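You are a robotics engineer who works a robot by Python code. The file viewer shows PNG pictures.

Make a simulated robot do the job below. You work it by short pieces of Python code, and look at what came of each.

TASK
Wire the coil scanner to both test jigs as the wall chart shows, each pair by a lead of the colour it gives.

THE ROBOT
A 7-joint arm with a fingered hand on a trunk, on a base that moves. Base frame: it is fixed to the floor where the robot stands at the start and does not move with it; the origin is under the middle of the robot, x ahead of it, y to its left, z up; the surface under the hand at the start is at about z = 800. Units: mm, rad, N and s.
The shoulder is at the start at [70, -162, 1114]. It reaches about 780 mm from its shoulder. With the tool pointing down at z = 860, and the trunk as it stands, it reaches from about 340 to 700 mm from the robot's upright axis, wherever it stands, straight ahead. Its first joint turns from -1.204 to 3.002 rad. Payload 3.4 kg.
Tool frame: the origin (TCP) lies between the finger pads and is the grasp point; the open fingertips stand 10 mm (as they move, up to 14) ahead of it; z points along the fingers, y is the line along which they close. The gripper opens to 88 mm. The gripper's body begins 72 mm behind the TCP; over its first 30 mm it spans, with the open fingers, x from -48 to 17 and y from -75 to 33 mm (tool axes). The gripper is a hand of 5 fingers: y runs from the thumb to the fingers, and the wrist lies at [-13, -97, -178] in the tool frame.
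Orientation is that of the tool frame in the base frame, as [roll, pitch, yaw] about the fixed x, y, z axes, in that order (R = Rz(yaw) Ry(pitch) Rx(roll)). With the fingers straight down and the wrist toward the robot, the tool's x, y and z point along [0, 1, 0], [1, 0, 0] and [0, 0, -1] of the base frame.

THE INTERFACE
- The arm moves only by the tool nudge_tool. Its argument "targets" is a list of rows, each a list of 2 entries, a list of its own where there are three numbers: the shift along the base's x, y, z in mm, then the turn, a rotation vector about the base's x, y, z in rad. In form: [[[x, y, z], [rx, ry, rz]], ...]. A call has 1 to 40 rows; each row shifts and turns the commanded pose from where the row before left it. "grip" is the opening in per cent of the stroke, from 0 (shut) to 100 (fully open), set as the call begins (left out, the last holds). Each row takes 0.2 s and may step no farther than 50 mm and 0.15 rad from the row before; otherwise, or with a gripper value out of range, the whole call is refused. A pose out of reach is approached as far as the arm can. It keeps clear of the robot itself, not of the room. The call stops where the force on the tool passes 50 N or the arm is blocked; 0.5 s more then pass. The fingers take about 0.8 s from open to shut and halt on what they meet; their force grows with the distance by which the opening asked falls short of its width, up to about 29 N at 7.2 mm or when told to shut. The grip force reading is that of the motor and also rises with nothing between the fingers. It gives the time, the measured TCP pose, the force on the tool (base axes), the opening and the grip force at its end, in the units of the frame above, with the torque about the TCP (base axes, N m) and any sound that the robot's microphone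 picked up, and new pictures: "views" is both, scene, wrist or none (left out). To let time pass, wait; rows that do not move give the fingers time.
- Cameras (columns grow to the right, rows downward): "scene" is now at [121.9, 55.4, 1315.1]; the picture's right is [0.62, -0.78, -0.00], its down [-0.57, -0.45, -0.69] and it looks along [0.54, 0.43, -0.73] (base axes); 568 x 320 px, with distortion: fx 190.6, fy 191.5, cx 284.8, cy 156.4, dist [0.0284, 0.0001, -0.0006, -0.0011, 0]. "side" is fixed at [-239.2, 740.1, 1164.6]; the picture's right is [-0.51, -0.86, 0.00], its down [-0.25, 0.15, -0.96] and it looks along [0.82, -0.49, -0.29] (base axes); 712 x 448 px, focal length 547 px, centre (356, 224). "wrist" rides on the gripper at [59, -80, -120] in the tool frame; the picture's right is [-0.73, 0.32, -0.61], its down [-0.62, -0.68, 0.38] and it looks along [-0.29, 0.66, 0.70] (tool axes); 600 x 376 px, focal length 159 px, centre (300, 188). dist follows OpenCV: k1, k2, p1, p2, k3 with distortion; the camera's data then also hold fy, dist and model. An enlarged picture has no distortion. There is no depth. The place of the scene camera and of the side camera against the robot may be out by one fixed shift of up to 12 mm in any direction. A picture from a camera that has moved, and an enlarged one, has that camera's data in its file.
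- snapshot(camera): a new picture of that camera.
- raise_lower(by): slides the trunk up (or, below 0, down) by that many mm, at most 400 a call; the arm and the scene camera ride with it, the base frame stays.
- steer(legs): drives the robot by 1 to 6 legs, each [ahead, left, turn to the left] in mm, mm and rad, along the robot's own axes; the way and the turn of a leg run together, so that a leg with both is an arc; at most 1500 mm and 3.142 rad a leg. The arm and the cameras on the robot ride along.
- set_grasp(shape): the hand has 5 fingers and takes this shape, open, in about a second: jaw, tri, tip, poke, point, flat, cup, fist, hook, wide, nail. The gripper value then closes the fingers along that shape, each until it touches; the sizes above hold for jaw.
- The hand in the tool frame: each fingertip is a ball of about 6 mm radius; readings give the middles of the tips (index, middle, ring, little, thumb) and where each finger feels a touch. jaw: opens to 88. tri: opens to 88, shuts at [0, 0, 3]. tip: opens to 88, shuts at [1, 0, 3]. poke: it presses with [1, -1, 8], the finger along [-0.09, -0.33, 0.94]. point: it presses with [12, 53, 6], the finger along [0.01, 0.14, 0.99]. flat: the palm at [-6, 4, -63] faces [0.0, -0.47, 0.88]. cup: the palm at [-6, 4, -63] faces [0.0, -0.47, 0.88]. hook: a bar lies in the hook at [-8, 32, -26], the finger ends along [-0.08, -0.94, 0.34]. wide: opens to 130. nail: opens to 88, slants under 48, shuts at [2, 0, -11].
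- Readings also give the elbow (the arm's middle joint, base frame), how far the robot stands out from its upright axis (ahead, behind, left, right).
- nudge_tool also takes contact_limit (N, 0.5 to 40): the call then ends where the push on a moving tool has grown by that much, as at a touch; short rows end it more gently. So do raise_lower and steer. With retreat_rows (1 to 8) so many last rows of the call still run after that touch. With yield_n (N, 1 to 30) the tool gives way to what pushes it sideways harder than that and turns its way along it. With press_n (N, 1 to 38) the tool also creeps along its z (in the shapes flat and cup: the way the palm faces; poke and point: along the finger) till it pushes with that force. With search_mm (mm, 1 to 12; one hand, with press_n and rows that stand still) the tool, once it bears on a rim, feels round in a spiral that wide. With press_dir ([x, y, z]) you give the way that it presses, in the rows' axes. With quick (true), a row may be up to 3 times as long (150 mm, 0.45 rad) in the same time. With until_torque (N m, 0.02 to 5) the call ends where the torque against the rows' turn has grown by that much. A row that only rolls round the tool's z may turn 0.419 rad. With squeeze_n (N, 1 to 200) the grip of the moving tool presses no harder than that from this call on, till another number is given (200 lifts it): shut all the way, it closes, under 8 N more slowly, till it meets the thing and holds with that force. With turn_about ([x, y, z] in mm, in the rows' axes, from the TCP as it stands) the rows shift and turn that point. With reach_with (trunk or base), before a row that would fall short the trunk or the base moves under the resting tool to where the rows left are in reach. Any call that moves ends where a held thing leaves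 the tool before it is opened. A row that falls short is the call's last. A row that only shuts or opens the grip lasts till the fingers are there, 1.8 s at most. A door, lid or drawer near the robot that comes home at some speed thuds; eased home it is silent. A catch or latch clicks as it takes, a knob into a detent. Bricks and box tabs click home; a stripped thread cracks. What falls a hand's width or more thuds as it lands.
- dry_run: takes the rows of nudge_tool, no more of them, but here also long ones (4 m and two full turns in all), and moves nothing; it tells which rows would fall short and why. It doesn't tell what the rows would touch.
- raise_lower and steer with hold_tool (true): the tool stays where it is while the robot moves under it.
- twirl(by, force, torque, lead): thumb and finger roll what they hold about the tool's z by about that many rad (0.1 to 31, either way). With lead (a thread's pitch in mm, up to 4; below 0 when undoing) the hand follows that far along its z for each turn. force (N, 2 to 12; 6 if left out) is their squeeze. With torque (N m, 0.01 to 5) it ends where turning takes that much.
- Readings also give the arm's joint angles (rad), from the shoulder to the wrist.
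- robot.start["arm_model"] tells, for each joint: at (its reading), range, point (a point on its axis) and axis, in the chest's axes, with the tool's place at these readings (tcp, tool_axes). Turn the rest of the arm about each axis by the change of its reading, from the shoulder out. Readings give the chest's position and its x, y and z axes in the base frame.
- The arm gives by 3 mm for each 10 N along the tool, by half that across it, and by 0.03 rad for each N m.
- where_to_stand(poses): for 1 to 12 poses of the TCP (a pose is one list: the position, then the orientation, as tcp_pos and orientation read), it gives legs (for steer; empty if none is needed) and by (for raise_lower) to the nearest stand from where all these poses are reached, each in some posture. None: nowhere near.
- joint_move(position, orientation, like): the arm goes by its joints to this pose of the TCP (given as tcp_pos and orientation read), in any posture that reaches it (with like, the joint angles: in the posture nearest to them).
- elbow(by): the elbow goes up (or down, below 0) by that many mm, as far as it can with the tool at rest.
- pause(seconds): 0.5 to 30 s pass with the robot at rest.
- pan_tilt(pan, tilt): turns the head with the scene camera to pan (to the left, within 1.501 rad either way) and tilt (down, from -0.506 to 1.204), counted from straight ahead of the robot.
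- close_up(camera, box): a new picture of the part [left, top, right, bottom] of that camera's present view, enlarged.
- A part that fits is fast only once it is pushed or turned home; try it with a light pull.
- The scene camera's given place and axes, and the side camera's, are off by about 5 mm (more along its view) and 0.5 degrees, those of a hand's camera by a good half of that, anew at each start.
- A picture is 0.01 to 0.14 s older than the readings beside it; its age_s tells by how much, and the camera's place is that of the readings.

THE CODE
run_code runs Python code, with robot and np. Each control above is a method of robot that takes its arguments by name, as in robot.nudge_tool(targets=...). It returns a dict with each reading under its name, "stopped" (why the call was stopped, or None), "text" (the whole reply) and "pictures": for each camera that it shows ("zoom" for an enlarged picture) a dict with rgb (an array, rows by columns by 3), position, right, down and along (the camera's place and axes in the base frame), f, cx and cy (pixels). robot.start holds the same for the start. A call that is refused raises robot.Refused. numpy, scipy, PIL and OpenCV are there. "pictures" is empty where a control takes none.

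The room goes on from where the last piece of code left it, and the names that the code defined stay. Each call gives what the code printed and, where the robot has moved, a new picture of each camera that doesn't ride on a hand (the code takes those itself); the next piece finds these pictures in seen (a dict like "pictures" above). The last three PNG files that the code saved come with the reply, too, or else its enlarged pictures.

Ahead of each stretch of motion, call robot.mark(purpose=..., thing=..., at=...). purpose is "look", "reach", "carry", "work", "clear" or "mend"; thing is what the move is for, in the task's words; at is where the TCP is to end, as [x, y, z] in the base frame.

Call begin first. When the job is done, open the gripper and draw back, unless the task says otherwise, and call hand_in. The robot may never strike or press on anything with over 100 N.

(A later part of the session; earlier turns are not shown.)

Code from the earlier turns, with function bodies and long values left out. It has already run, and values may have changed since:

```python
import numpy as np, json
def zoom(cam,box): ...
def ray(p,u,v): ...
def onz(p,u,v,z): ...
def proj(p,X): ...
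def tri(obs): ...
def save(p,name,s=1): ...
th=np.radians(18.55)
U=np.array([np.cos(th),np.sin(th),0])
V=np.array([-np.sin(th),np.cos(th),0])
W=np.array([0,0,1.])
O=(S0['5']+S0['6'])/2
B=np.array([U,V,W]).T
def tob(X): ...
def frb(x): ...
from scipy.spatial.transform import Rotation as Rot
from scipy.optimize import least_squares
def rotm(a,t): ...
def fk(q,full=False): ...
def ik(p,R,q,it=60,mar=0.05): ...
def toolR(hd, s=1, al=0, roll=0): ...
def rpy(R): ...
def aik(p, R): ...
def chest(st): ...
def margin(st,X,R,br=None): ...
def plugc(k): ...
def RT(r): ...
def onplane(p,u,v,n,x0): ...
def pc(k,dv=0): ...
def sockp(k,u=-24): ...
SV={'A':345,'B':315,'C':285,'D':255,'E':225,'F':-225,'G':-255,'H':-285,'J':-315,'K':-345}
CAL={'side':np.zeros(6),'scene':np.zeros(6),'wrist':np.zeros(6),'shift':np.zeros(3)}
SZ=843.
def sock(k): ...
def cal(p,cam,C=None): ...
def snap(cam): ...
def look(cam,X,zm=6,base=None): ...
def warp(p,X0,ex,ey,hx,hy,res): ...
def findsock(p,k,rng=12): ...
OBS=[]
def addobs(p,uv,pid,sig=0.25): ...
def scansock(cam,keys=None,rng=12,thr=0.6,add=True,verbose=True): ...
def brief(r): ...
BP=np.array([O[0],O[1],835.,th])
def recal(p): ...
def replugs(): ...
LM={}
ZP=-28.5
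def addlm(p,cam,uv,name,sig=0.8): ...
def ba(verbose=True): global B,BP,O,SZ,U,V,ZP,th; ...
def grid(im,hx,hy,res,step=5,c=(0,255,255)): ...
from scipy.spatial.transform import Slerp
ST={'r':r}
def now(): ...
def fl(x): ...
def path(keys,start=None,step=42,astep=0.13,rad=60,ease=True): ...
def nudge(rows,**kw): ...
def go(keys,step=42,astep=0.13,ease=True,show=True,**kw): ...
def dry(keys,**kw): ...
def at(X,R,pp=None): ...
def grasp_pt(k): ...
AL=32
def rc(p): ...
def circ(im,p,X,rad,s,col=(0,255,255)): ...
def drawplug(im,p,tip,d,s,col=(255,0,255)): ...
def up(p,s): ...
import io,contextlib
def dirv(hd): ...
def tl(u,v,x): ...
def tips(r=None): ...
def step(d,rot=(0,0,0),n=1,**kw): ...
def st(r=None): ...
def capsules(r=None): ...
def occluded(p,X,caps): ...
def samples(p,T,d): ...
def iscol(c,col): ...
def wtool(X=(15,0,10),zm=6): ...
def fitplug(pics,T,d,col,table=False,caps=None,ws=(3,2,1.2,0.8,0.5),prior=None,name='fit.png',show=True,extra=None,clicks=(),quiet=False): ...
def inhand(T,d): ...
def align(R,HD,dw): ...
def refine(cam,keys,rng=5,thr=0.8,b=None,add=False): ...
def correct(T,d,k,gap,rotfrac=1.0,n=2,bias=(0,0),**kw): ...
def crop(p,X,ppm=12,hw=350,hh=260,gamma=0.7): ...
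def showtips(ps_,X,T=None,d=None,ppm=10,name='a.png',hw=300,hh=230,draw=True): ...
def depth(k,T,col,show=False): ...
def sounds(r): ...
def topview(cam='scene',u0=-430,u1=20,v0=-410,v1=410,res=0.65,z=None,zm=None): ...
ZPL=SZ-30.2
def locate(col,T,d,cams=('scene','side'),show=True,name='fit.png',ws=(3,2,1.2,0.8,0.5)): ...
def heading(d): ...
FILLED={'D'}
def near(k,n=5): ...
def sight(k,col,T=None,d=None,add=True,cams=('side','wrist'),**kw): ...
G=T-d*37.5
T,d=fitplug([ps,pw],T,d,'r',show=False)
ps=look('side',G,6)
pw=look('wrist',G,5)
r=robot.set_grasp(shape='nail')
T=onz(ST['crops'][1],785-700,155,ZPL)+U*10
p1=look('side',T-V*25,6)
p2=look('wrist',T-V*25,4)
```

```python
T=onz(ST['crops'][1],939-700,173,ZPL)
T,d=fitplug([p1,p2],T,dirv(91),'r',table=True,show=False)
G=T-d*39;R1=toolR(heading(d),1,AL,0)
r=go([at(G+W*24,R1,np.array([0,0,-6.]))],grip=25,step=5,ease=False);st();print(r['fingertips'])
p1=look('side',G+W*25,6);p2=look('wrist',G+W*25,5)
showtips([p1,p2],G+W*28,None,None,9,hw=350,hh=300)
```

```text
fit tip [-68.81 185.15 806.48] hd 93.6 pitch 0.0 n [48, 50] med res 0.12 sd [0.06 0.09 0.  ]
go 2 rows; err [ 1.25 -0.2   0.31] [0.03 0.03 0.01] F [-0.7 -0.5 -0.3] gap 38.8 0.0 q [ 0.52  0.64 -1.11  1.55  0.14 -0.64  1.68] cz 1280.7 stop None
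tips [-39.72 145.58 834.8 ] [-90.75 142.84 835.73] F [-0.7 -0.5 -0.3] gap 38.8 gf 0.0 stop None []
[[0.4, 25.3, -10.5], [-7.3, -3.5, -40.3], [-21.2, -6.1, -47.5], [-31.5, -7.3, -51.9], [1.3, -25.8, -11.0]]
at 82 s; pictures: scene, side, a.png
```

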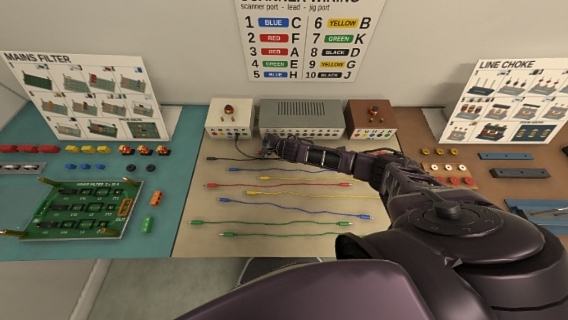

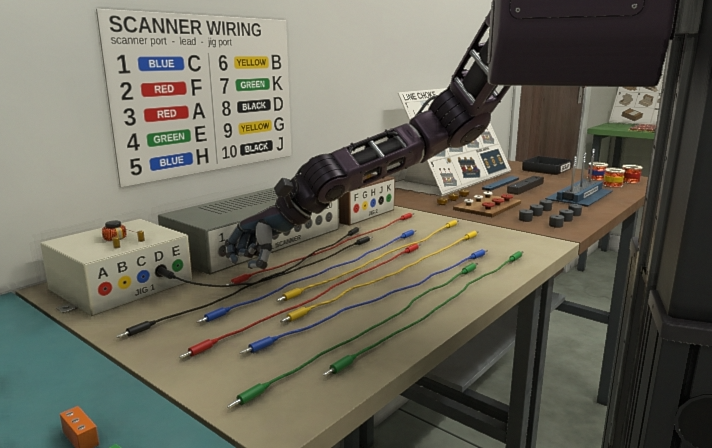

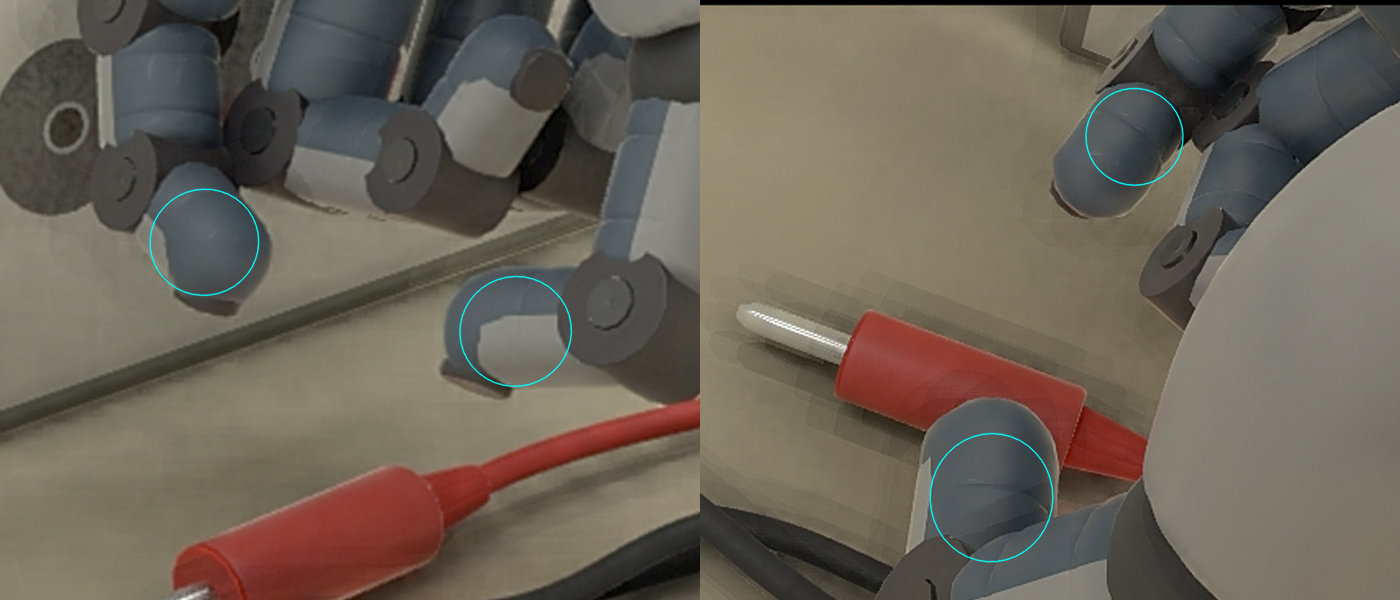

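```python
r=step([0,0,-4],n=2);st();print(r['fingertips'])
Xc=sum(tips())/2
p1=look('side',Xc,6);p2=look('wrist',Xc,4)
showtips([p1,p2],Xc+W*2,None,None,8,hw=380,hh=280)
```

```text
tips [-50.22 148.18 829.07] [-85.1  143.7  830.26] F [ 0.63 -0.    0.  ] gap 21.0 gf 0.0 stop None []
[[2.5, 17.3, -9.5], [-7.6, -2.8, -38.2], [-21.0, -5.5, -46.7], [-31.5, -7.3, -51.9], [1.2, -17.8, -11.7]]
at 83 s; pictures: scene, side, a.png
```

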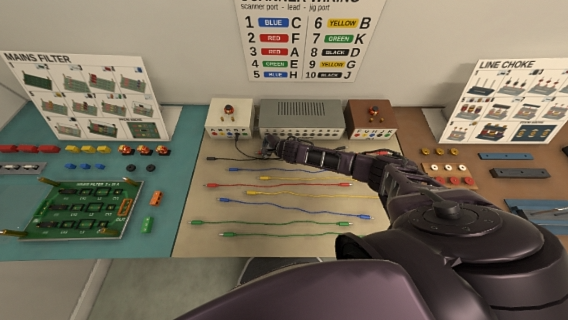

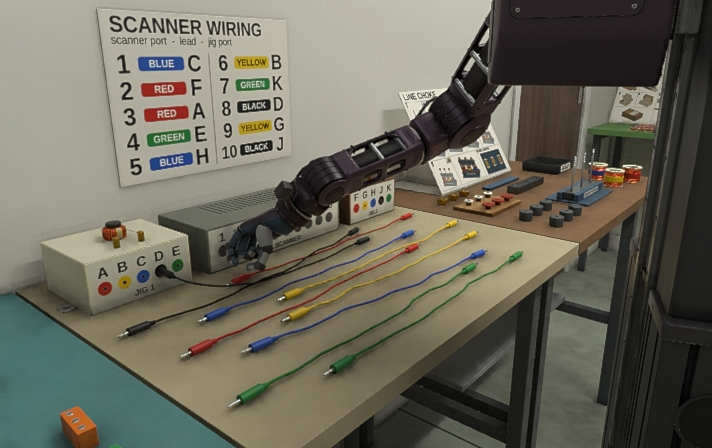

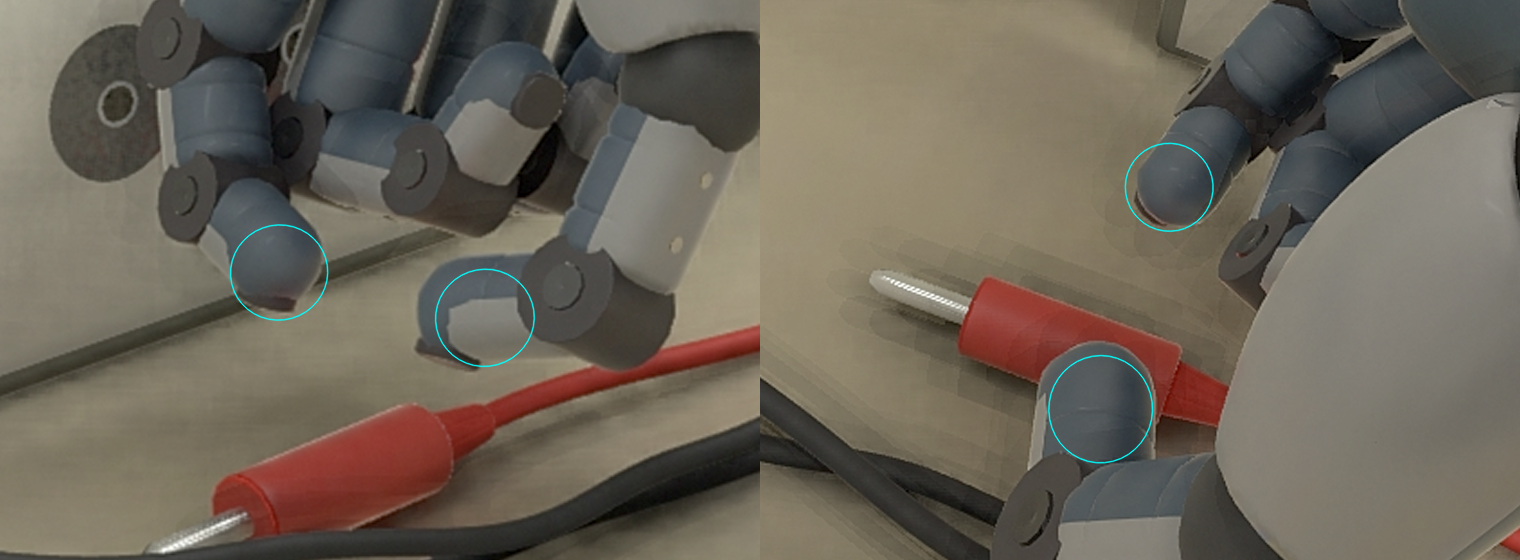

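```python
Rt,pt=RT(now());c1,c2=ST['crops']
for n,a,b in [('tIP',(565,287),(1033,515)),('iDIP',(186,198),(1195,88)),('itip',(280,262),(1178,180)),('ttip',(468,307),(1097,398)),('mDIP',(420,168),(1252,238))]:
    X,e=tri([(c1,*a),(c2,b[0]-760,b[1])]);print(n,Rt.T@(X-pt),e,tob(X))
```

```text
tIP [  7.61 -35.38 -17.87] [0.3, 0.3] [-102.78  144.75  838.9 ]
iDIP [  7.6   31.11 -14.51] [0.9, 0.9] [-36.54 150.72 836.02]
itip [  2.3   18.11 -10.82] [0.1, 0.1] [-49.35 147.37 830.08]
ttip [  2.85 -16.86 -12.25] [0.6, 0.6] [-84.24 144.86 831.61]
mDIP [ -1.06   3.72 -27.3 ] [0.1, 0.1] [-62.98 134.89 842.28]
at 83 s; pictures: none, as the robot has not moved
```

```python
r=robot.set_grasp(shape='tip');ST['r']=r
G=T-d*38;R1=toolR(heading(d),1,AL,0.5)
robot.mark(purpose='mend',thing='red lead, plug for scanner port 2',at=fl(at(G+W*2,R1)[0]))
rows=path([at(G+W*14,R1)],step=2,ease=False)+[[[0,0,0],[0,0,0]]]
r=nudge(rows,grip=23);st()
r=go([at(G-W*1.5,R1)],step=1.5,ease=False,contact_limit=2.0);st();print(r['fingertips'])
p1=look('side',G,6);p2=look('wrist',G,6)
showtips([p1,p2],G,T,d,12,hw=350,hh=220)
```

```text
tips [-49.96 149.27 820.5 ] [-83.18 147.09 821.83] F [ 0.44 -0.57  0.2 ] gap 24.4 gf 3.8 stop None []
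go 11 rows; err [ 0.74 -0.27  2.38] [-0.38  0.09  0.03] F [-0.06 -0.19  1.  ] gap 22.2 0.0 q [ 0.51  0.63 -1.11  1.49  0.15 -0.6   1.67] cz 1280.6 stop stopped in row 11: the force on the tool changed by as much as was asked; the commanded pose now lies on the row's line, as far along as the tool got
tips [-49.91 147.85 806.76] [-82.93 145.77 807.84] F [-0.06 -0.19  1.  ] gap 22.2 gf 0.0 stop stopped in row 11: the force on the tool changed by as much as was asked; the commanded pose now lies on the row's line, as far along as the tool got [('touch', [None, None, None, None, [-3.7, -18.3, 9.7]])]
[[-0.3, 15.8, 3.3], [-7.0, -2.8, -39.0], [-21.1, -6.1, -46.6], [-30.6, -6.7, -52.0], [0.1, -17.3, 2.7]]
at 88 s; pictures: scene, side, a.png
```

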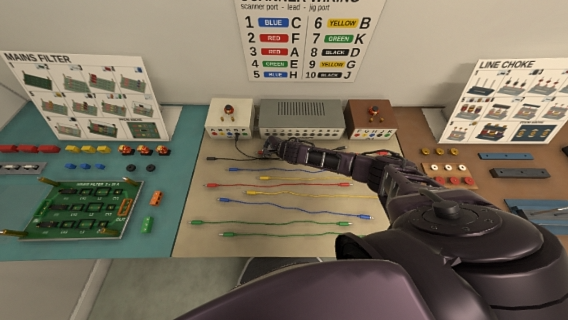

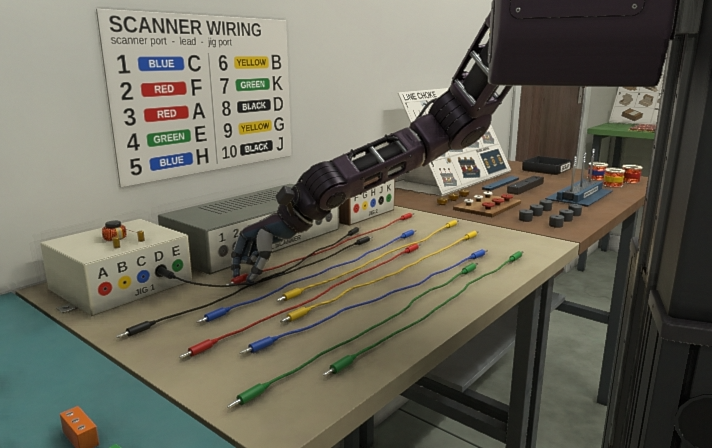

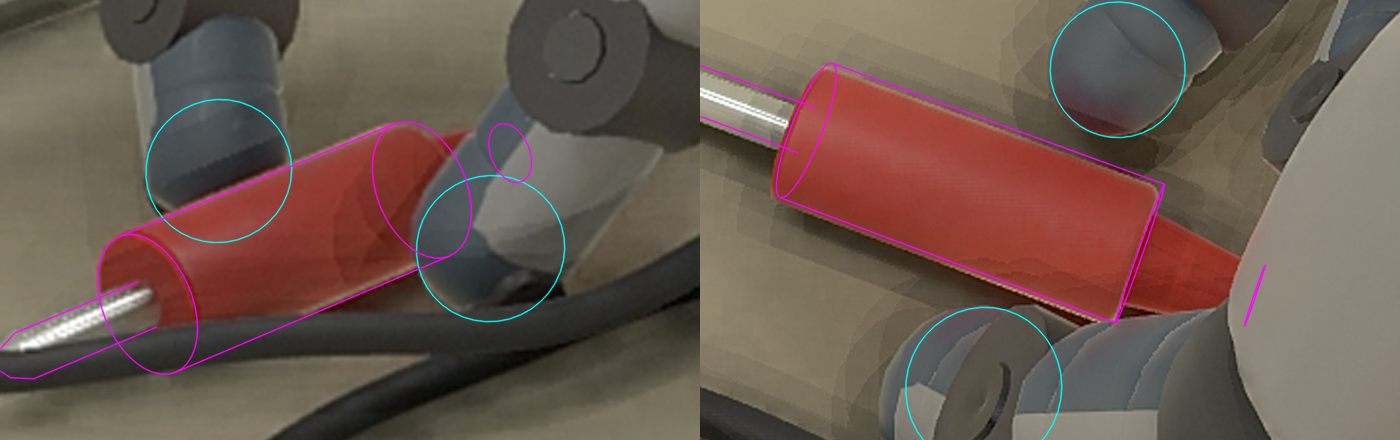

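```python
def sinphi(r=None,s=1):
    r=r or now();t=r.get('touch');f=np.array(r['fingertips']);a=np.radians(AL);dn=np.array([-s*np.sin(a),0,np.cos(a)])
    return [round(float((np.array(t[i])-f[i])@dn),1) if t and t[i] is not None else None for i in (0,4)]
r=step([0,0,0.4],n=3,grip=0,squeeze_n=12);st();print(r['fingertips'],'contact below centres',sinphi())
p1=look('side',G,6);p2=look('wrist',G,6)
T,d=fitplug([p1,p2],T,d,'r',table=True,show=False);inhand(T,d)
showtips([p1,p2],G,T,d,12,hw=350,hh=220)
```

```text
tips [-54.96 147.97 807.28] [-75.03 145.45 807.79] F [ 0.28 -0.1   1.4 ] gap 5.6 gf 5.2 stop None [('touch', [[-0.7, 5.5, 4.3], None, None, None, [0.4, -5.5, 4.5]])]
[[0.5, 10.6, 3.6], [-6.3, -3.1, -44.3], [-20.0, -6.1, -50.2], [-29.6, -6.8, -55.6], [-0.4, -9.6, 2.7]] contact below centres [1.2, 1.1]
fit tip [-70.24 185.17 806.48] hd 95.2 pitch 0.0 n [32, 45] med res 0.10 sd [0.07 0.09 0.  ]
in hand: tip [32.44 -2.27 24.38] dir [ 0.85 -0.03  0.52] alpha 31.6 yaw -1.5 pinch at 38.8 from tip, axis off [-0.6  -1.75  0.89]
at 90 s; pictures: scene, side, a.png
```

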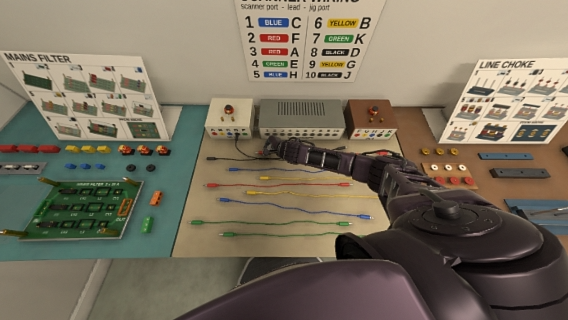

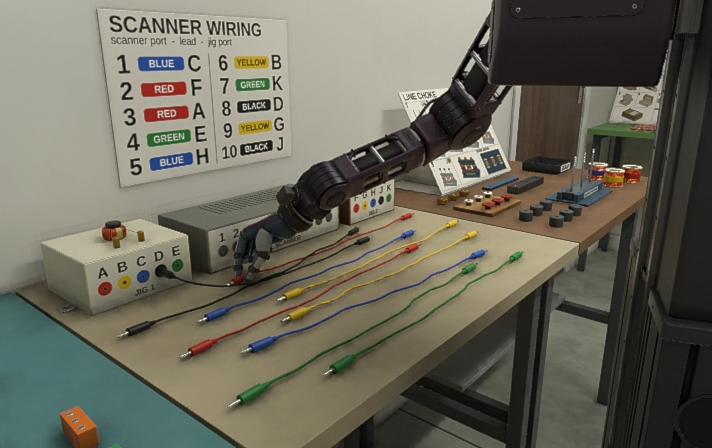

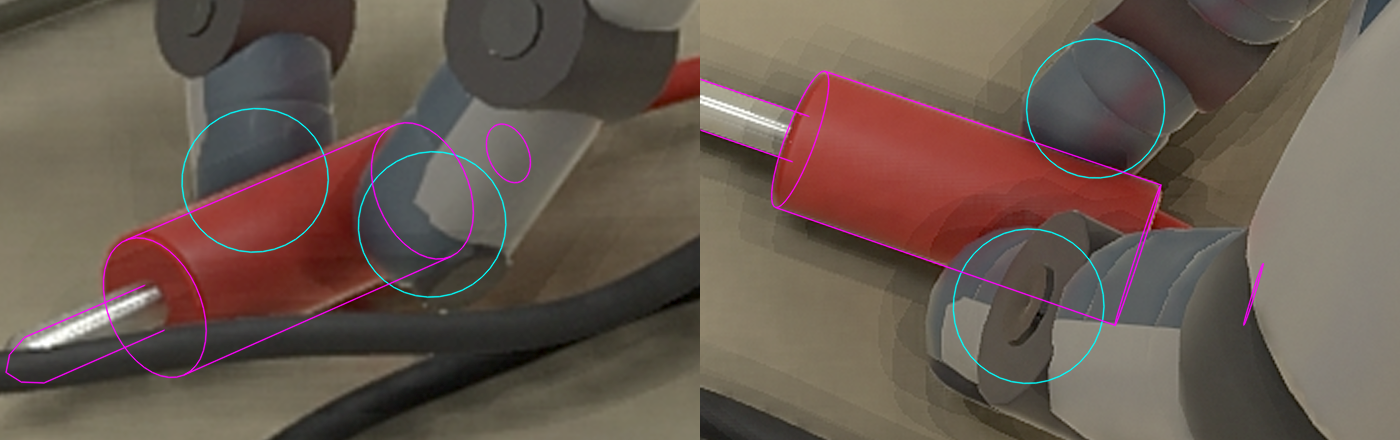

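```python
robot.mark(purpose='carry',thing='red lead, plug for scanner port 2',at=fl(sock('2')-U*45))
HT=np.array([31.6,-1.5,25.2]);HD=np.array([0.85,-0.03,0.525]);HD/=np.linalg.norm(HD)
Ri=align(toolR(0,1,AL,45),HD,U);Rc,pc_=RT(now())
r=go([(pc_+W*14,Rc),at(frb([-66,128,840]),toolR(50,1,AL,18)),at(sock('2')-U*7,Ri,HT)],step=20,astep=0.14);st();print(sinphi())
if not r['stopped']: T,d=sight('2','r')
```

```text
go 15 rows; err [-1.28 -0.78 -0.79] [-0.11  0.01 -0.24] F [-0.13 -0.38  0.  ] gap 5.7 5.0 q [ 0.27  0.32 -0.49  1.63  0.13 -1.41  2.8 ] cz 1280.8 stop None
tips [-46.52  95.28 829.47] [-46.81 108.04 844.03] F [-0.13 -0.38  0.  ] gap 5.7 gf 5.0 stop None [('touch', [[0.4, 5.7, 3.8], None, None, None, [-1.0, -5.6, 3.9]])]
[-0.1, 2.1]
side sockets 2(-0.0 0.0) 1(-0.0 0.0) corr [ 0.    0.01 -0.  ] [0. 0. 0.] res 0.01
wrist sockets 2(-1.2 3.7) 1(-1.8 3.7) 3(-0.6 3.6) 4(-0.0 3.6) 5(0.5 3.6) E(-4.0 3.8) corr [-1.18  0.39 -0.51] [1.2 0.4 0.8] res 0.02
fit tip [ -8.54 105.48 835.7 ] hd 2.0 pitch -0.6 n [38, 44] med res 0.06 sd [0.08 0.06 0.06]
   to socket: gap 8.54 dv 0.48 dz -0.98
in hand: tip [30.74 -2.38 26.01] dir [ 0.83 -0.05  0.55] alpha 33.7 yaw -3.0 pinch at 38.2 from tip, axis off [-1.29 -1.26  1.81]
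at 93 s; pictures: scene, side, fit.png
```

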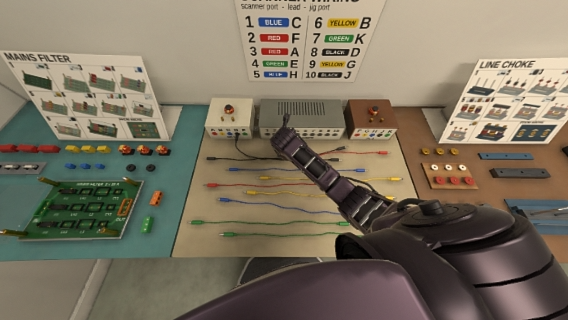

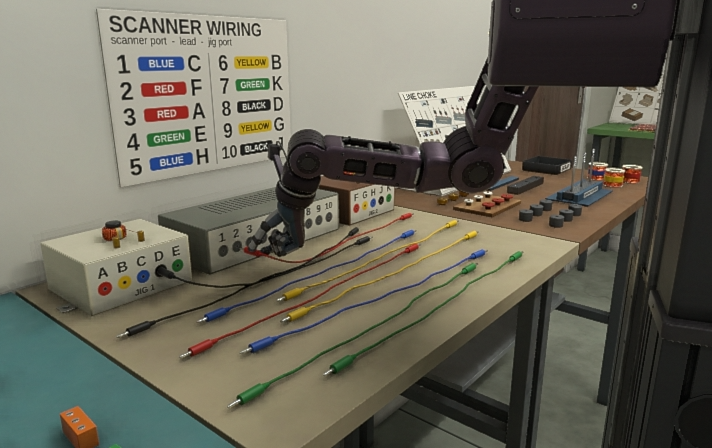

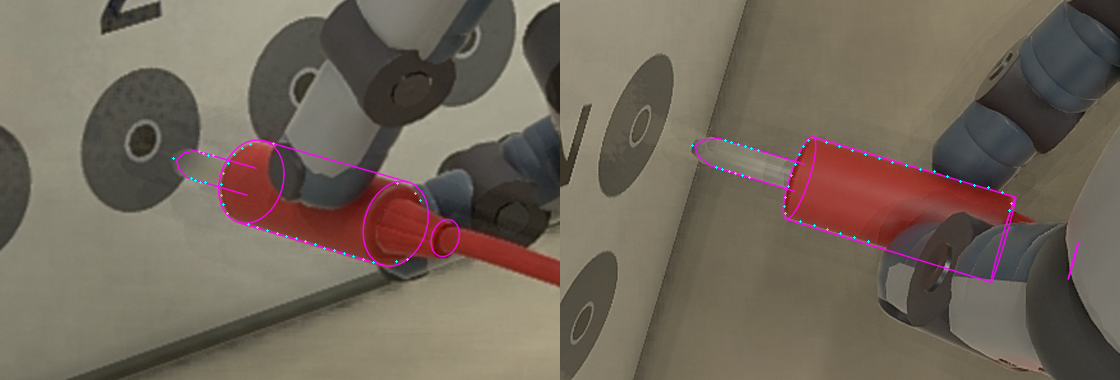

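```python
def enter(k,T,d,deep=10,lim=4):
    Rt,pt=RT(now());c=np.cross(d,U);Q=Rot.from_rotvec(c).as_matrix()
    gap=min(3.5,-(T-sock(k))@U);dt=sock(k)-U*gap-T;sh=dt+(Q-np.eye(3))@(pt-T)
    robot.mark(purpose='work',thing=ST['thing'],at=fl(pt+sh+U*(gap+16)))
    rows=[[fl(sh/2),fl(c/2)]]*2+[[fl(U*(gap+deep)/5),[0,0,0]]]*5
    r=nudge(rows,contact_limit=lim);st();return sock(k)+U*deep
def offs(T,d):
    """shift (bench axes) that puts the middle between the tips on the plug's axis"""
    a,b=tips();c=(a+b)/2;l=(T-c)@d;return (T-d*l-c)@B,l
ST['thing']='red lead, plug into scanner port 2'
print('offset before',offs(T,d))
T=enter('2',T,d)
T,d=sight('2','r',T,U,add=False);print(offs(T,d),sinphi())
```

```text
offset before (array([-0.09,  2.46, -0.68]), np.float64(38.245735112195135))
tips [-29.15  96.04 831.94] [-29.03 109.28 845.6 ] F [1.77 0.24 0.8 ] gap 6.2 gf 9.9 stop stopped in row 7: the force on the tool changed by as much as was asked; the commanded pose now lies on the row's line, as far along as the tool got [('touch', [[0.0, 6.2, 3.4], None, None, None, [0.0, -4.6, 3.6]])]
side sockets 1(-0.0 0.0) corr [ 0.    0.01 -0.  ] [0. 0. 0.] res 0.0
wrist sockets 2(-2.7 4.5) 1(-3.6 4.6) 3(-2.0 4.3) 4(-1.2 4.2) 5(-0.5 4.1) E(-6.5 4.9) corr [-1.13  1.72 -0.44] [1.  0.2 1.4] res 0.02
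fit tip [  8.92 105.05 836.63] hd -1.3 pitch -1.1 n [37, 42] med res 0.10 sd [0.1  0.06 0.07]
   to socket: gap -8.92 dv 0.05 dz -0.05
in hand: tip [30.41 -1.49 26.26] dir [ 0.83 -0.02  0.55] alpha 33.5 yaw -1.3 pinch at 38.0 from tip, axis off [-1.85 -1.3   2.74]
(array([ 0.05,  3.26, -1.41]), np.float64(37.984979170081786)) [0.9, 1.3]
at 95 s; pictures: scene, side, fit.png
```

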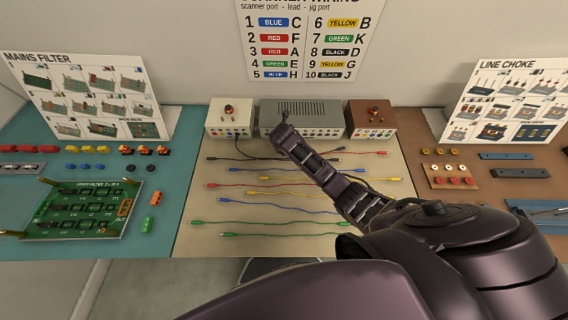

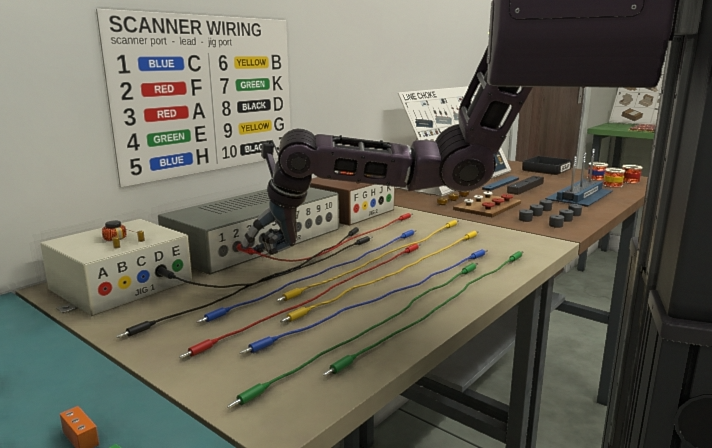

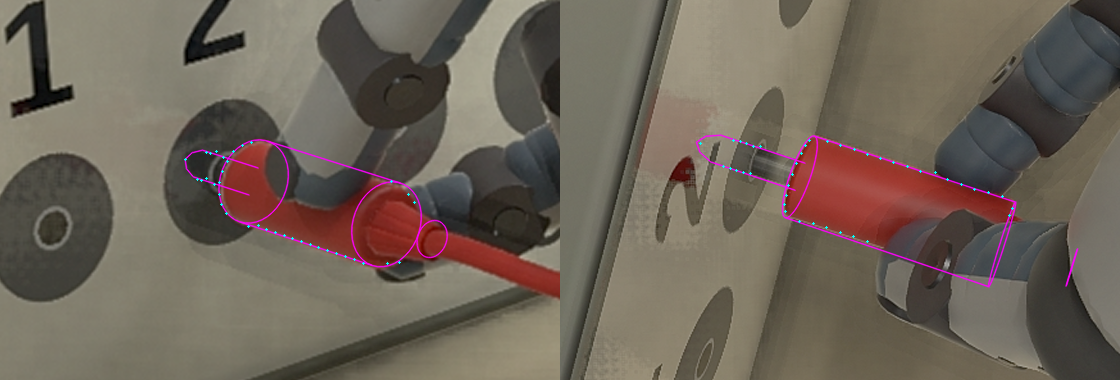

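```python
def outdir():
    Rt,_=RT(now());z=Rt[:,2]-U*(Rt[:,2]@U);return z/np.linalg.norm(z)
def F(r=None): return np.array((r or now())['wrist_force'])@B
def reseat(dl=2.4,s=1,extra=np.zeros(3),grip=17):
    o=outdir()*dl+extra
    r=nudge([[[0,0,0],[0,0,0]],[fl(o*0.5),[0,0,0]],[fl(o*0.5),[0,0,0]]],grip=grip);print('loose gap',r['finger_gap'],F())
    r=nudge([[[0,0,0],[0,0,0]]]*2,grip=0,squeeze_n=28);st();print(sinphi(s=s))
reseat(2.4,extra=U*1.0)
```

```text
loose gap 14.1 [ 0.22 -0.92  0.  ]
tips [-28.69  96.86 835.07] [-30.04 102.5  842.56] F [-1.17 -5.31  3.  ] gap 4.6 gf 27.7 stop None [('touch', [[-2.2, 4.5, 7.6], None, None, None, [-2.5, -3.8, 5.9]])]
[6.7, 6.7]
at 98 s; pictures: scene, side
```

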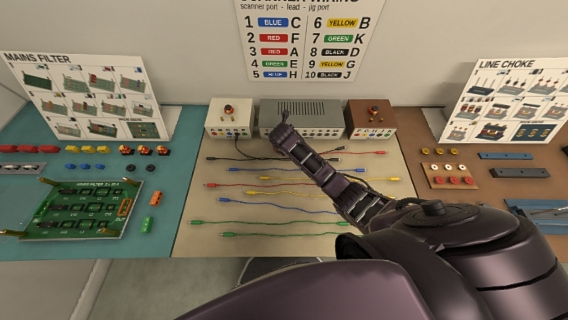

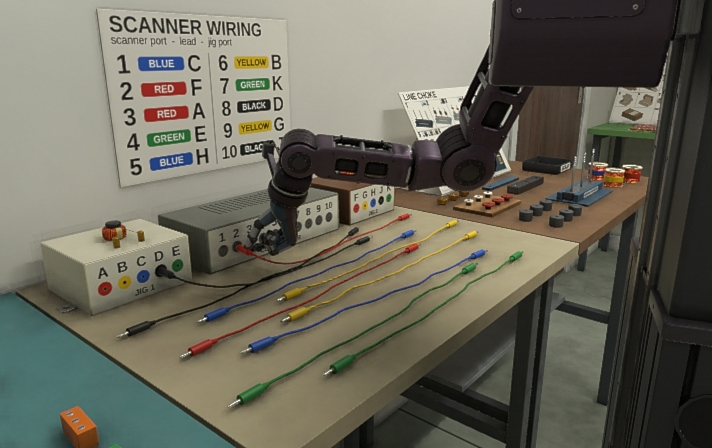

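```python
robot.mark(purpose='mend',thing=ST['thing'],at=fl(now()['tcp_pos']))
r=nudge([[fl(outdir()*0.1),[0,0,0]]]*4,grip=19);st();print(r['fingertips'])
T,d=sight('2','r',T,U,add=False,show=False);print(offs(T,d))
showtips(ST['pics'],T-d*38,T,d,12,hw=350,hh=260)
```

```text
tips [-30.74  95.6  825.61] [-29.69 115.44 847.9 ] F [ 0.06 -0.44 -0.1 ] gap 19.0 gf 0.1 stop None []
[[-0.2, 15.2, 3.4], [-6.9, -3.2, -40.1], [-21.4, -6.2, -45.7], [-29.9, -7.1, -51.6], [0.3, -14.6, 1.7]]
side sockets 1(-0.0 -0.0) corr [0. 0. 0.] [ 0. -0.  0.] res 0.0
wrist sockets 2(-1.8 3.3) 1(-2.4 3.5) 3(-1.4 3.1) 4(-1.0 2.9) 5(-0.6 2.8) E(-4.5 4.1) corr [-0.7   1.21 -0.89] [-0.1  0.4  1.8] res 0.01
fit tip [  8.76 105.07 836.62] hd -2.0 pitch 1.3 n [38, 44] med res 0.09 sd [0.08 0.06 0.08]
   to socket: gap -8.76 dv 0.07 dz -0.06
in hand: tip [32.64 -1.35 23.86] dir [ 0.85 -0.04  0.52] alpha 31.2 yaw -2.5 pinch at 39.0 from tip, axis off [-0.7   0.05  1.16]
(array([ 0.05,  0.92, -0.99]), np.float64(38.953343821085824))
at 101 s; pictures: scene, side, a.png
```

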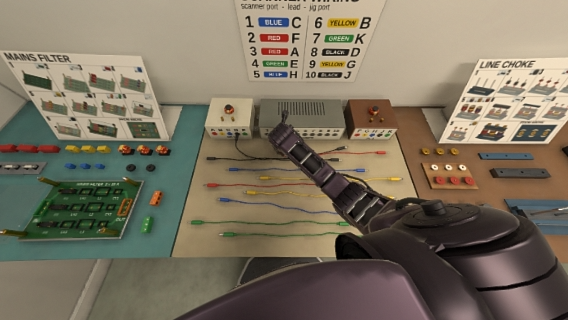

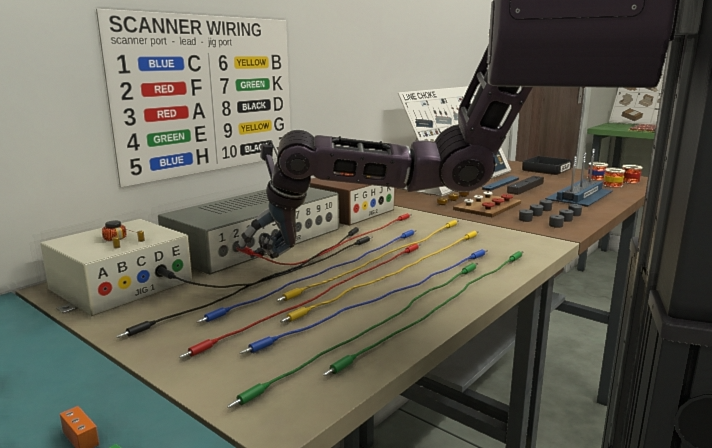

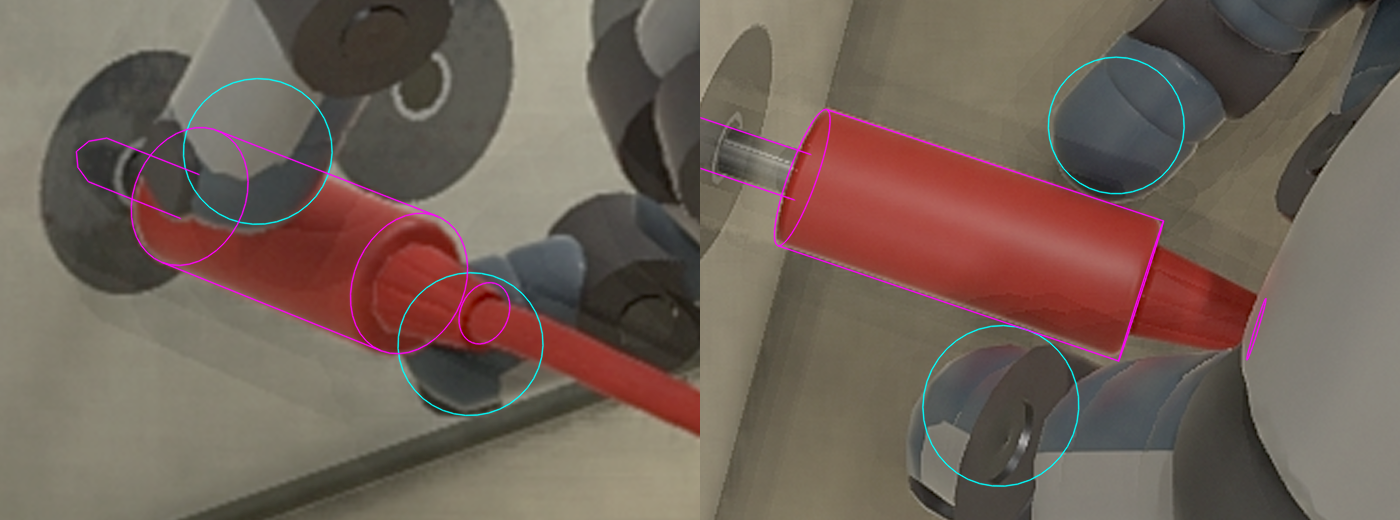

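```python
Z3=[[0,0,0],[0,0,0]]
r=nudge([[fl(outdir()*2.0+U*1.0),[0,0,0]]]);st()
r=nudge([Z3],grip=0,squeeze_n=7.5);st();print(sinphi(),r['time'])
r=nudge([Z3],squeeze_n=16);st();print(sinphi(),r['time'])
r=nudge([Z3],squeeze_n=27);st();print(sinphi(),r['time'])
```

```text
tips [-29.5   97.08 822.81] [-28.4  118.33 845.81] F [0.57 0.44 0.1 ] gap 19.0 gf 0.0 stop None []
tips [-29.18  99.   827.29] [-29.27 113.78 840.7 ] F [-0.73 -0.6  -0.2 ] gap 9.6 gf 7.9 stop None [('touch', [[0.9, 5.5, 3.0], None, None, None, [1.3, -4.4, 2.2]])]
[0.8, -1.1] 102.9
tips [-29.09  99.29 827.59] [-28.57 112.88 840.44] F [-1.74  0.48  1.1 ] gap 6.8 gf 15.9 stop None [('touch', [[0.5, 5.7, 2.9], None, None, None, [1.4, -5.4, 2.5]])]
[0.9, -0.4] 103.6
tips [-28.34 100.9  827.01] [-28.51 112.76 840.24] F [ 0.82 -0.07  0.3 ] gap 6.3 gf 27.1 stop None [('touch', [[1.5, 7.3, 2.5], None, None, None, [0.1, -4.4, 2.6]])]
[-1.5, 0.3] 104.1
at 104 s; pictures: scene, side
```

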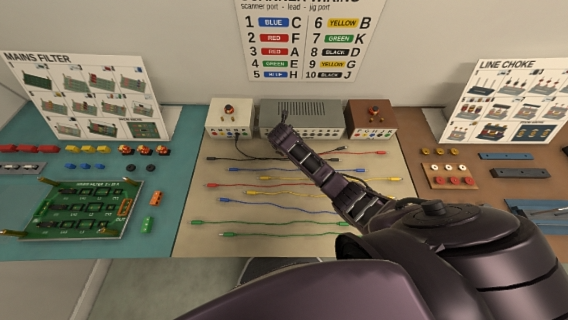

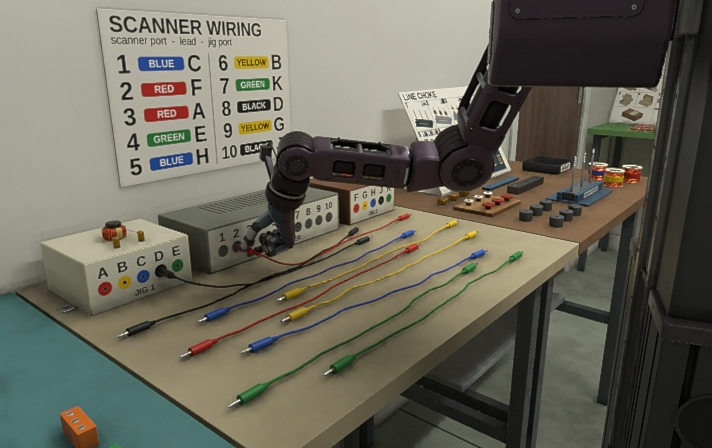

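```python
robot.mark(purpose='work',thing=ST['thing'],at=fl(np.array(now()['tcp_pos'])+U*7))
def press(dist=14,n=5):
    r=step([dist,0,0],n=n);snapd=bool(sounds(r));print('push',F(),sounds(r),'tips u',tob(sum(tips())/2),sinphi(),r['finger_gap'],r['gripper_force'])
    k=0
    while not snapd and F()[0]>-19 and np.linalg.norm(F()[1:])<6 and k<4:
        r=step([2.5,0,0],n=1);snapd=bool(sounds(r));k+=1;print('push',F(),sounds(r),'tips u',tob(sum(tips())/2),sinphi())
    return snapd
ok=press()
pw=look('wrist',sock('2')-U*15,6);ps=look('side',sock('2')-U*15,6)
showtips([ps,pw],sock('2')-U*15,None,None,8,hw=300,hh=180,draw=False)
```

```text
push [-15.37  -0.17  -0.2 ] [] tips u [-24.58 105.79 833.47] [0.4, -0.7] 6.3 27.2
push [-12.55   0.67  -0.4 ] ['heard: snap'] tips u [-19.73 106.8  832.95] [-1.9, -0.5]
at 106 s; pictures: scene, side, a.png
```

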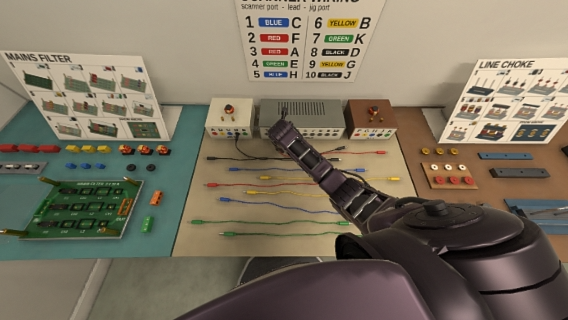

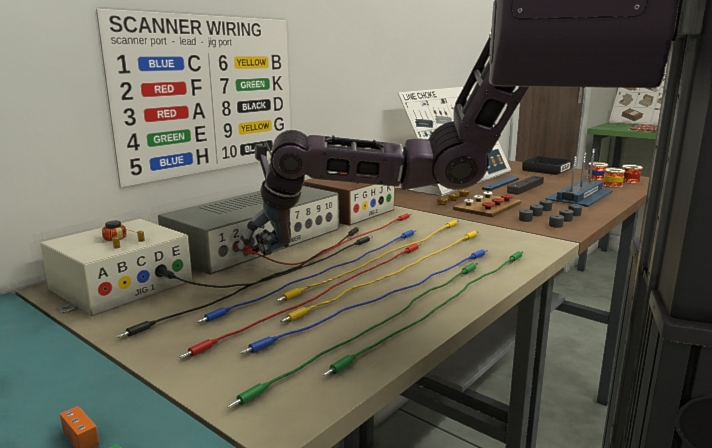

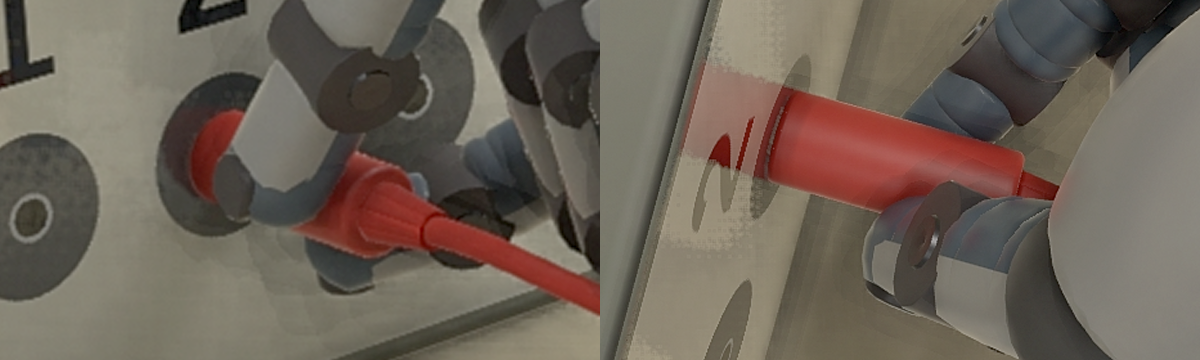

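```python
def pull_release(k,comp=0.66,grip=20):
    f0=-F()[0];r=step([-(f0+3.0)*comp,0,0],n=3);print('pull',F(),sounds(r),'tips u',tob(sum(tips())/2))
    ST['pull']=F()[0]
    robot.mark(purpose='clear',thing=ST['thing'],at=fl(now()['tcp_pos']))
    r=nudge([[fl(U*F()[0]*comp*0.5),[0,0,0]]]*2+[Z3],grip=grip);print('open',r['finger_gap'],F());FILLED.add(k)
pull_release('2')
import inspect
def ba(verbose=True,vs=(0.9,0.003)):
    global O,U,V,B,th,SZ,BP,ZP
    cams=np.array([o[0] for o in OBS]);pos=np.array([o[1]['position'] for o in OBS])
    Rm=Rot.from_matrix(np.array([np.array([o[1]['right'],o[1]['down'],o[1]['along']]).T for o in OBS])).as_matrix()
    xy=np.array([o[2] for o in OBS]);sig=np.array([o[4] if not isinstance(o[3],np.ndarray) else 1.1 for o in OBS]);names=list(LM)
    iss=np.array([isinstance(o[3],str) for o in OBS]);sv=np.array([SV[o[3]] if isinstance(o[3],str) else 0 for o in OBS],float)
    il=np.array([isinstance(o[3],tuple) for o in OBS]);li=np.array([names.index(o[3][1]) if isinstance(o[3],tuple) else 0 for o in OBS])
    fx=np.array([o[3] if isinstance(o[3],np.ndarray) else np.zeros(3) for o in OBS]);sig[iss]=0.12
    keys=[tuple(np.round(o[1]['position'],1)) if o[0]!='side' else None for o in OBS];uk=sorted(set(k for k in keys if k))
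    vi=np.array([uk.index(k) if k else 0 for k in keys]);nl=2*len(names)
    def res(x,split=False):
        X=np.where(iss[:,None],np.c_[x[21]-np.sin(x[24])*sv,x[22]+np.cos(x[24])*sv,np.full(len(sv),x[23])],fx)
        X=np.where(il[:,None],np.c_[x[26:26+nl].reshape(-1,2)[li],np.full(len(sv),x[23]+x[25])],X)
        vw=x[26+nl:].reshape(-1,6);out=np.zeros((len(OBS),2))
        for i,c in enumerate(('side','scene','wrist')):
            m=cams==c;d=x[6*i:6*i+6]
            P=pos[m]+Rm[m]@d[:3]+(x[18:21] if c!='wrist' else 0)+(vw[vi[m],:3] if c!='side' else 0)
            Y=np.einsum('nji,nj->ni',Rm[m]@Rot.from_rotvec(d[3:]).as_matrix(),X[m]-P)
            if c!='side': Y=Y+np.cross(vw[vi[m],3:],Y-(np.array([29.,16,153]) if c=='wrist' else 0))
            out[m]=(Y[:,:2]/Y[:,2:]-xy[m])*Y[:,2:]
        if split: return out
        pr=np.r_[x[0:3]/5,x[3:6]/0.009,x[6:9]/5,x[9:12]/0.009,x[12:15]/3,x[15:18]/0.005,x[18:21]/7,(vw/np.array([vs[0]]*3+[vs[1]]*3)).ravel(),(x[25]+30)/0.3]
        return np.r_[(out/sig[:,None]).ravel(),pr]
    x0=np.r_[CAL['side'],CAL['scene'],CAL['wrist'],CAL['shift'],BP,ZP,np.array([LM[n] for n in names]).ravel(),np.zeros(6*len(uk))]
    s=least_squares(res,x0,x_scale='jac',loss='soft_l1',f_scale=2,max_nfev=25);x=s.x
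    CAL.update(side=x[:6],scene=x[6:12],wrist=x[12:18],shift=x[18:21]);BP=x[21:25];ZP=x[25]
    for i,n in enumerate(names): LM[n]=x[26+2*i:28+2*i]
    O=np.array([BP[0],BP[1],0]);SZ=BP[2];th=BP[3]
    U=np.array([np.cos(th),np.sin(th),0]);V=np.array([-np.sin(th),np.cos(th),0]);B=np.array([U,V,W]).T
    e=res(x,True);sd=np.sqrt(np.diag(np.linalg.inv(s.jac.T@s.jac)))
    if verbose:
        for c in ('side','scene','wrist'): print(c,CAL[c][:3],np.degrees(CAL[c][3:]),'rms',np.sqrt((e[(cams==c)&iss]**2).mean()).round(2),(cams==c).sum())
        print('shift',CAL['shift'],'bench',BP[:3],round(np.degrees(th),3),'ZP %.2f'%ZP,'sd',sd[21:24],np.degrees(sd[24]).round(3),'view rms',x[26+nl:].reshape(-1,6).std(0)*[1,1,1,1000,1000,1000])
    globals()['ZPL']=SZ-30.2
ba()
with contextlib.redirect_stdout(io.StringIO()): replugs()
save(topview('side',u0=-200,res=0.7,zm=3),'c.png')
```

```text
pull [1.44 2.36 0.  ] [] tips u [-20.62 106.3  835.71]
open 18.6 [-0.09  0.03  0.4 ]
side [1.38 3.55 1.2 ] [-0.01  0.09  0.32] rms 0.02 46
scene [ 0.16 -2.58 -0.19] [-0.36  0.39 -0.56] rms 0.07 60
wrist [-0.56  1.76  0.67] [0.04 0.03 0.19] rms 0.07 61
shift [ 4.32  1.6  -2.81] bench [694.63 347.68 836.75] 18.771 ZP -29.82 sd [0.54 0.48 0.6 ] 0.095 view rms [0.22 0.56 0.35 0.59 0.59 0.76]
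at 109 s; pictures: scene, side, c.png
```

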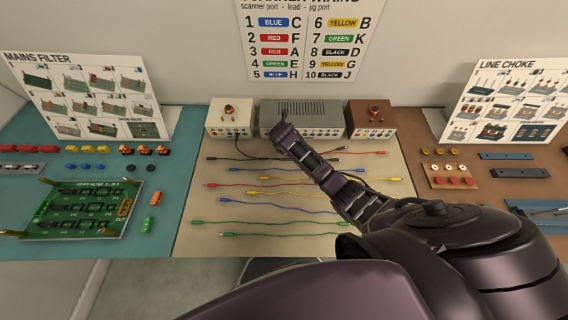

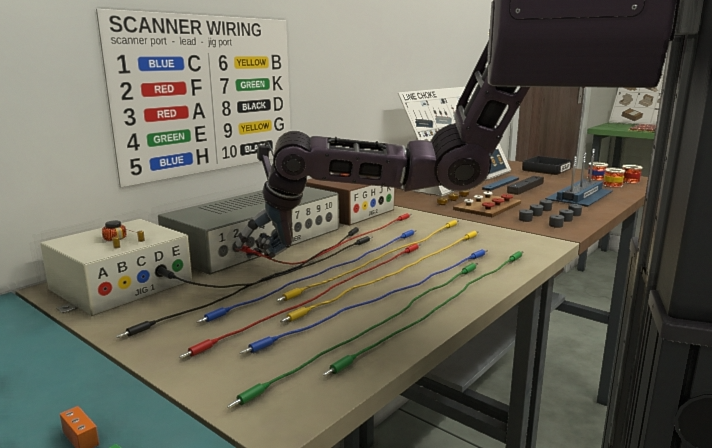

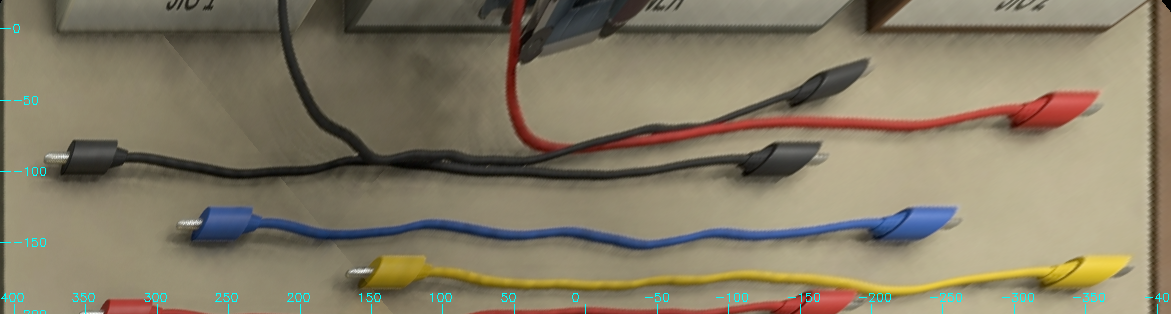

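```python
def handpts(g=18):
    iD=np.array([0.3,g+np.interp(g,[9,21,49],[7.5,5.3,-5]),-8.3]);iP=[3,np.interp(g,[9,21,49],[28.5,31.5,36]),-29.5]
    tI=np.array([0,-g+np.interp(g,[9,21,49],[-12.5,-10.3,4]),-15]);C={
     'index':[([0,g,3],iD,6.2),(iD,iP,7.2),(iP,[5,22,-67],8)],'thumb':[([0,-g,2.5],tI,6.8),(tI+[3,0,0],tI-[3,0,0],8),(tI,[2,-35,-43],8),([2,-35,-43],[3,-28,-70],13),([3,-28,-70],[0,-25,-90],17)],
     'mid':[([-8,27,-25],[-8,3,-27],7.5),([-8,27,-25],[-10,20,-70],8)],'ring':[([-22,24,-30],[-21,0,-33],7.5),([-22,24,-30],[-25,18,-70],8)],
     'little':[([-35,12,-42],[-33,-4,-42],7.5),([-35,12,-42],[-39,10,-75],8)],'palm':[([3,15,-78],[-34,8,-82],14),([0,-20,-100],[-30,-20,-100],20),([-13,-50,-115],[-13,-97,-178],40)],'cam':[([59,-80,-120],[66,-95,-137],17),([66,-95,-137],[20,-70,-130],9)]}
    P=[];Rr=[];N=[]
    for n,L in C.items():
        for a,b,rad in L:
            for t in np.linspace(0,1,6): P.append(np.array(a,float)*(1-t)+np.array(b,float)*t);Rr.append(rad);N.append(n)
    return np.array(P),np.array(Rr),np.array(N)
BOX={'jig1':(200,368),'scanner':(-166,166),'jig2':(-368,-200)}
def clearance(p,R,g=18,skip=()):
    P,Rr,N=handpts(g);X=tob(p+P@R.T);out={}
    def put(n,d): i=d.argmin();out[n]=(round(float(d[i]),1),str(N[i]))
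    for n,(v0,v1) in BOX.items():
        lo=np.array([0,v0,SZ-36]);hi=np.array([130,v1,SZ+44]);put(n,np.linalg.norm(np.maximum(np.maximum(lo-X,X-hi),0),axis=1)-Rr)
    for v in (285,-285): put('coil%d'%v,np.linalg.norm(np.maximum(np.maximum(np.array([25,v-28,SZ+44])-X,X-np.array([85,v+28,SZ+72])),0),axis=1)-Rr)
    m=~np.isin(N,['index','thumb']);d=X[:,2]-(SZ-36)-Rr;put('table',np.where(m,d,99))
    for k in FILLED:
        if k in skip: continue
        rad=np.hypot(X[:,1]-SV[k],X[:,2]-SZ)
        d1=np.hypot(np.maximum(rad-6,0),np.maximum(-30-X[:,0],0));d2=np.hypot(np.maximum(rad-3.5,0),np.maximum(-42-X[:,0],0));put('plug'+k,np.minimum(d1,d2)-Rr)
    return out
def check(keys,g=18,lim=8,skip=(),**kw):
    rows=path(keys,step=8,astep=0.04,ease=False);R_,p_=RT(now());best={}
    for i,(dp,dr) in enumerate(rows):
        p_=p_+dp;R_=Rot.from_rotvec(dr).as_matrix()@R_
        for n,(c,part) in clearance(p_,R_,g,skip).items():
            if n not in best or c<best[n][0]: best[n]=(c,part,round((i+1)/len(rows),2))
    print('clear:',{n:v for n,v in best.items() if v[0]<lim},'|',dry(keys,**kw).split('\n')[0][:300])
T,d=locate('k',frb([-31,-196,ZPL]),dirv(-75),ws=(5,4,3,2,1.2,0.8,0.5))
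G=T-d*38;R1=toolR(heading(d),-1,AL,0);print(tob(G))
Rc,pc_=RT(now())
keys=[(pc_-outdir()*24-U*14+W*6,Rc),at(frb([-85,-20,905]),Slerp([0,1],Rot.from_matrix([Rc,R1]))(0.55).as_matrix()),at(G+W*55-U*14,R1),at(G+W*10,R1),at(G+W*1.5,R1)]
check(keys,g=16.5)
```

```text
fit tip [ -34.14 -192.81  806.55] hd -71.7 pitch 0.0 n [38, 45] med res 0.17 sd [0.19 0.16 0.01]
[ -46.07 -156.74  806.55]
clear: {'plug2': (3.4, 'index', 0.01)} | every row is in reach
at 109 s; pictures: scene, side, fit.png
```

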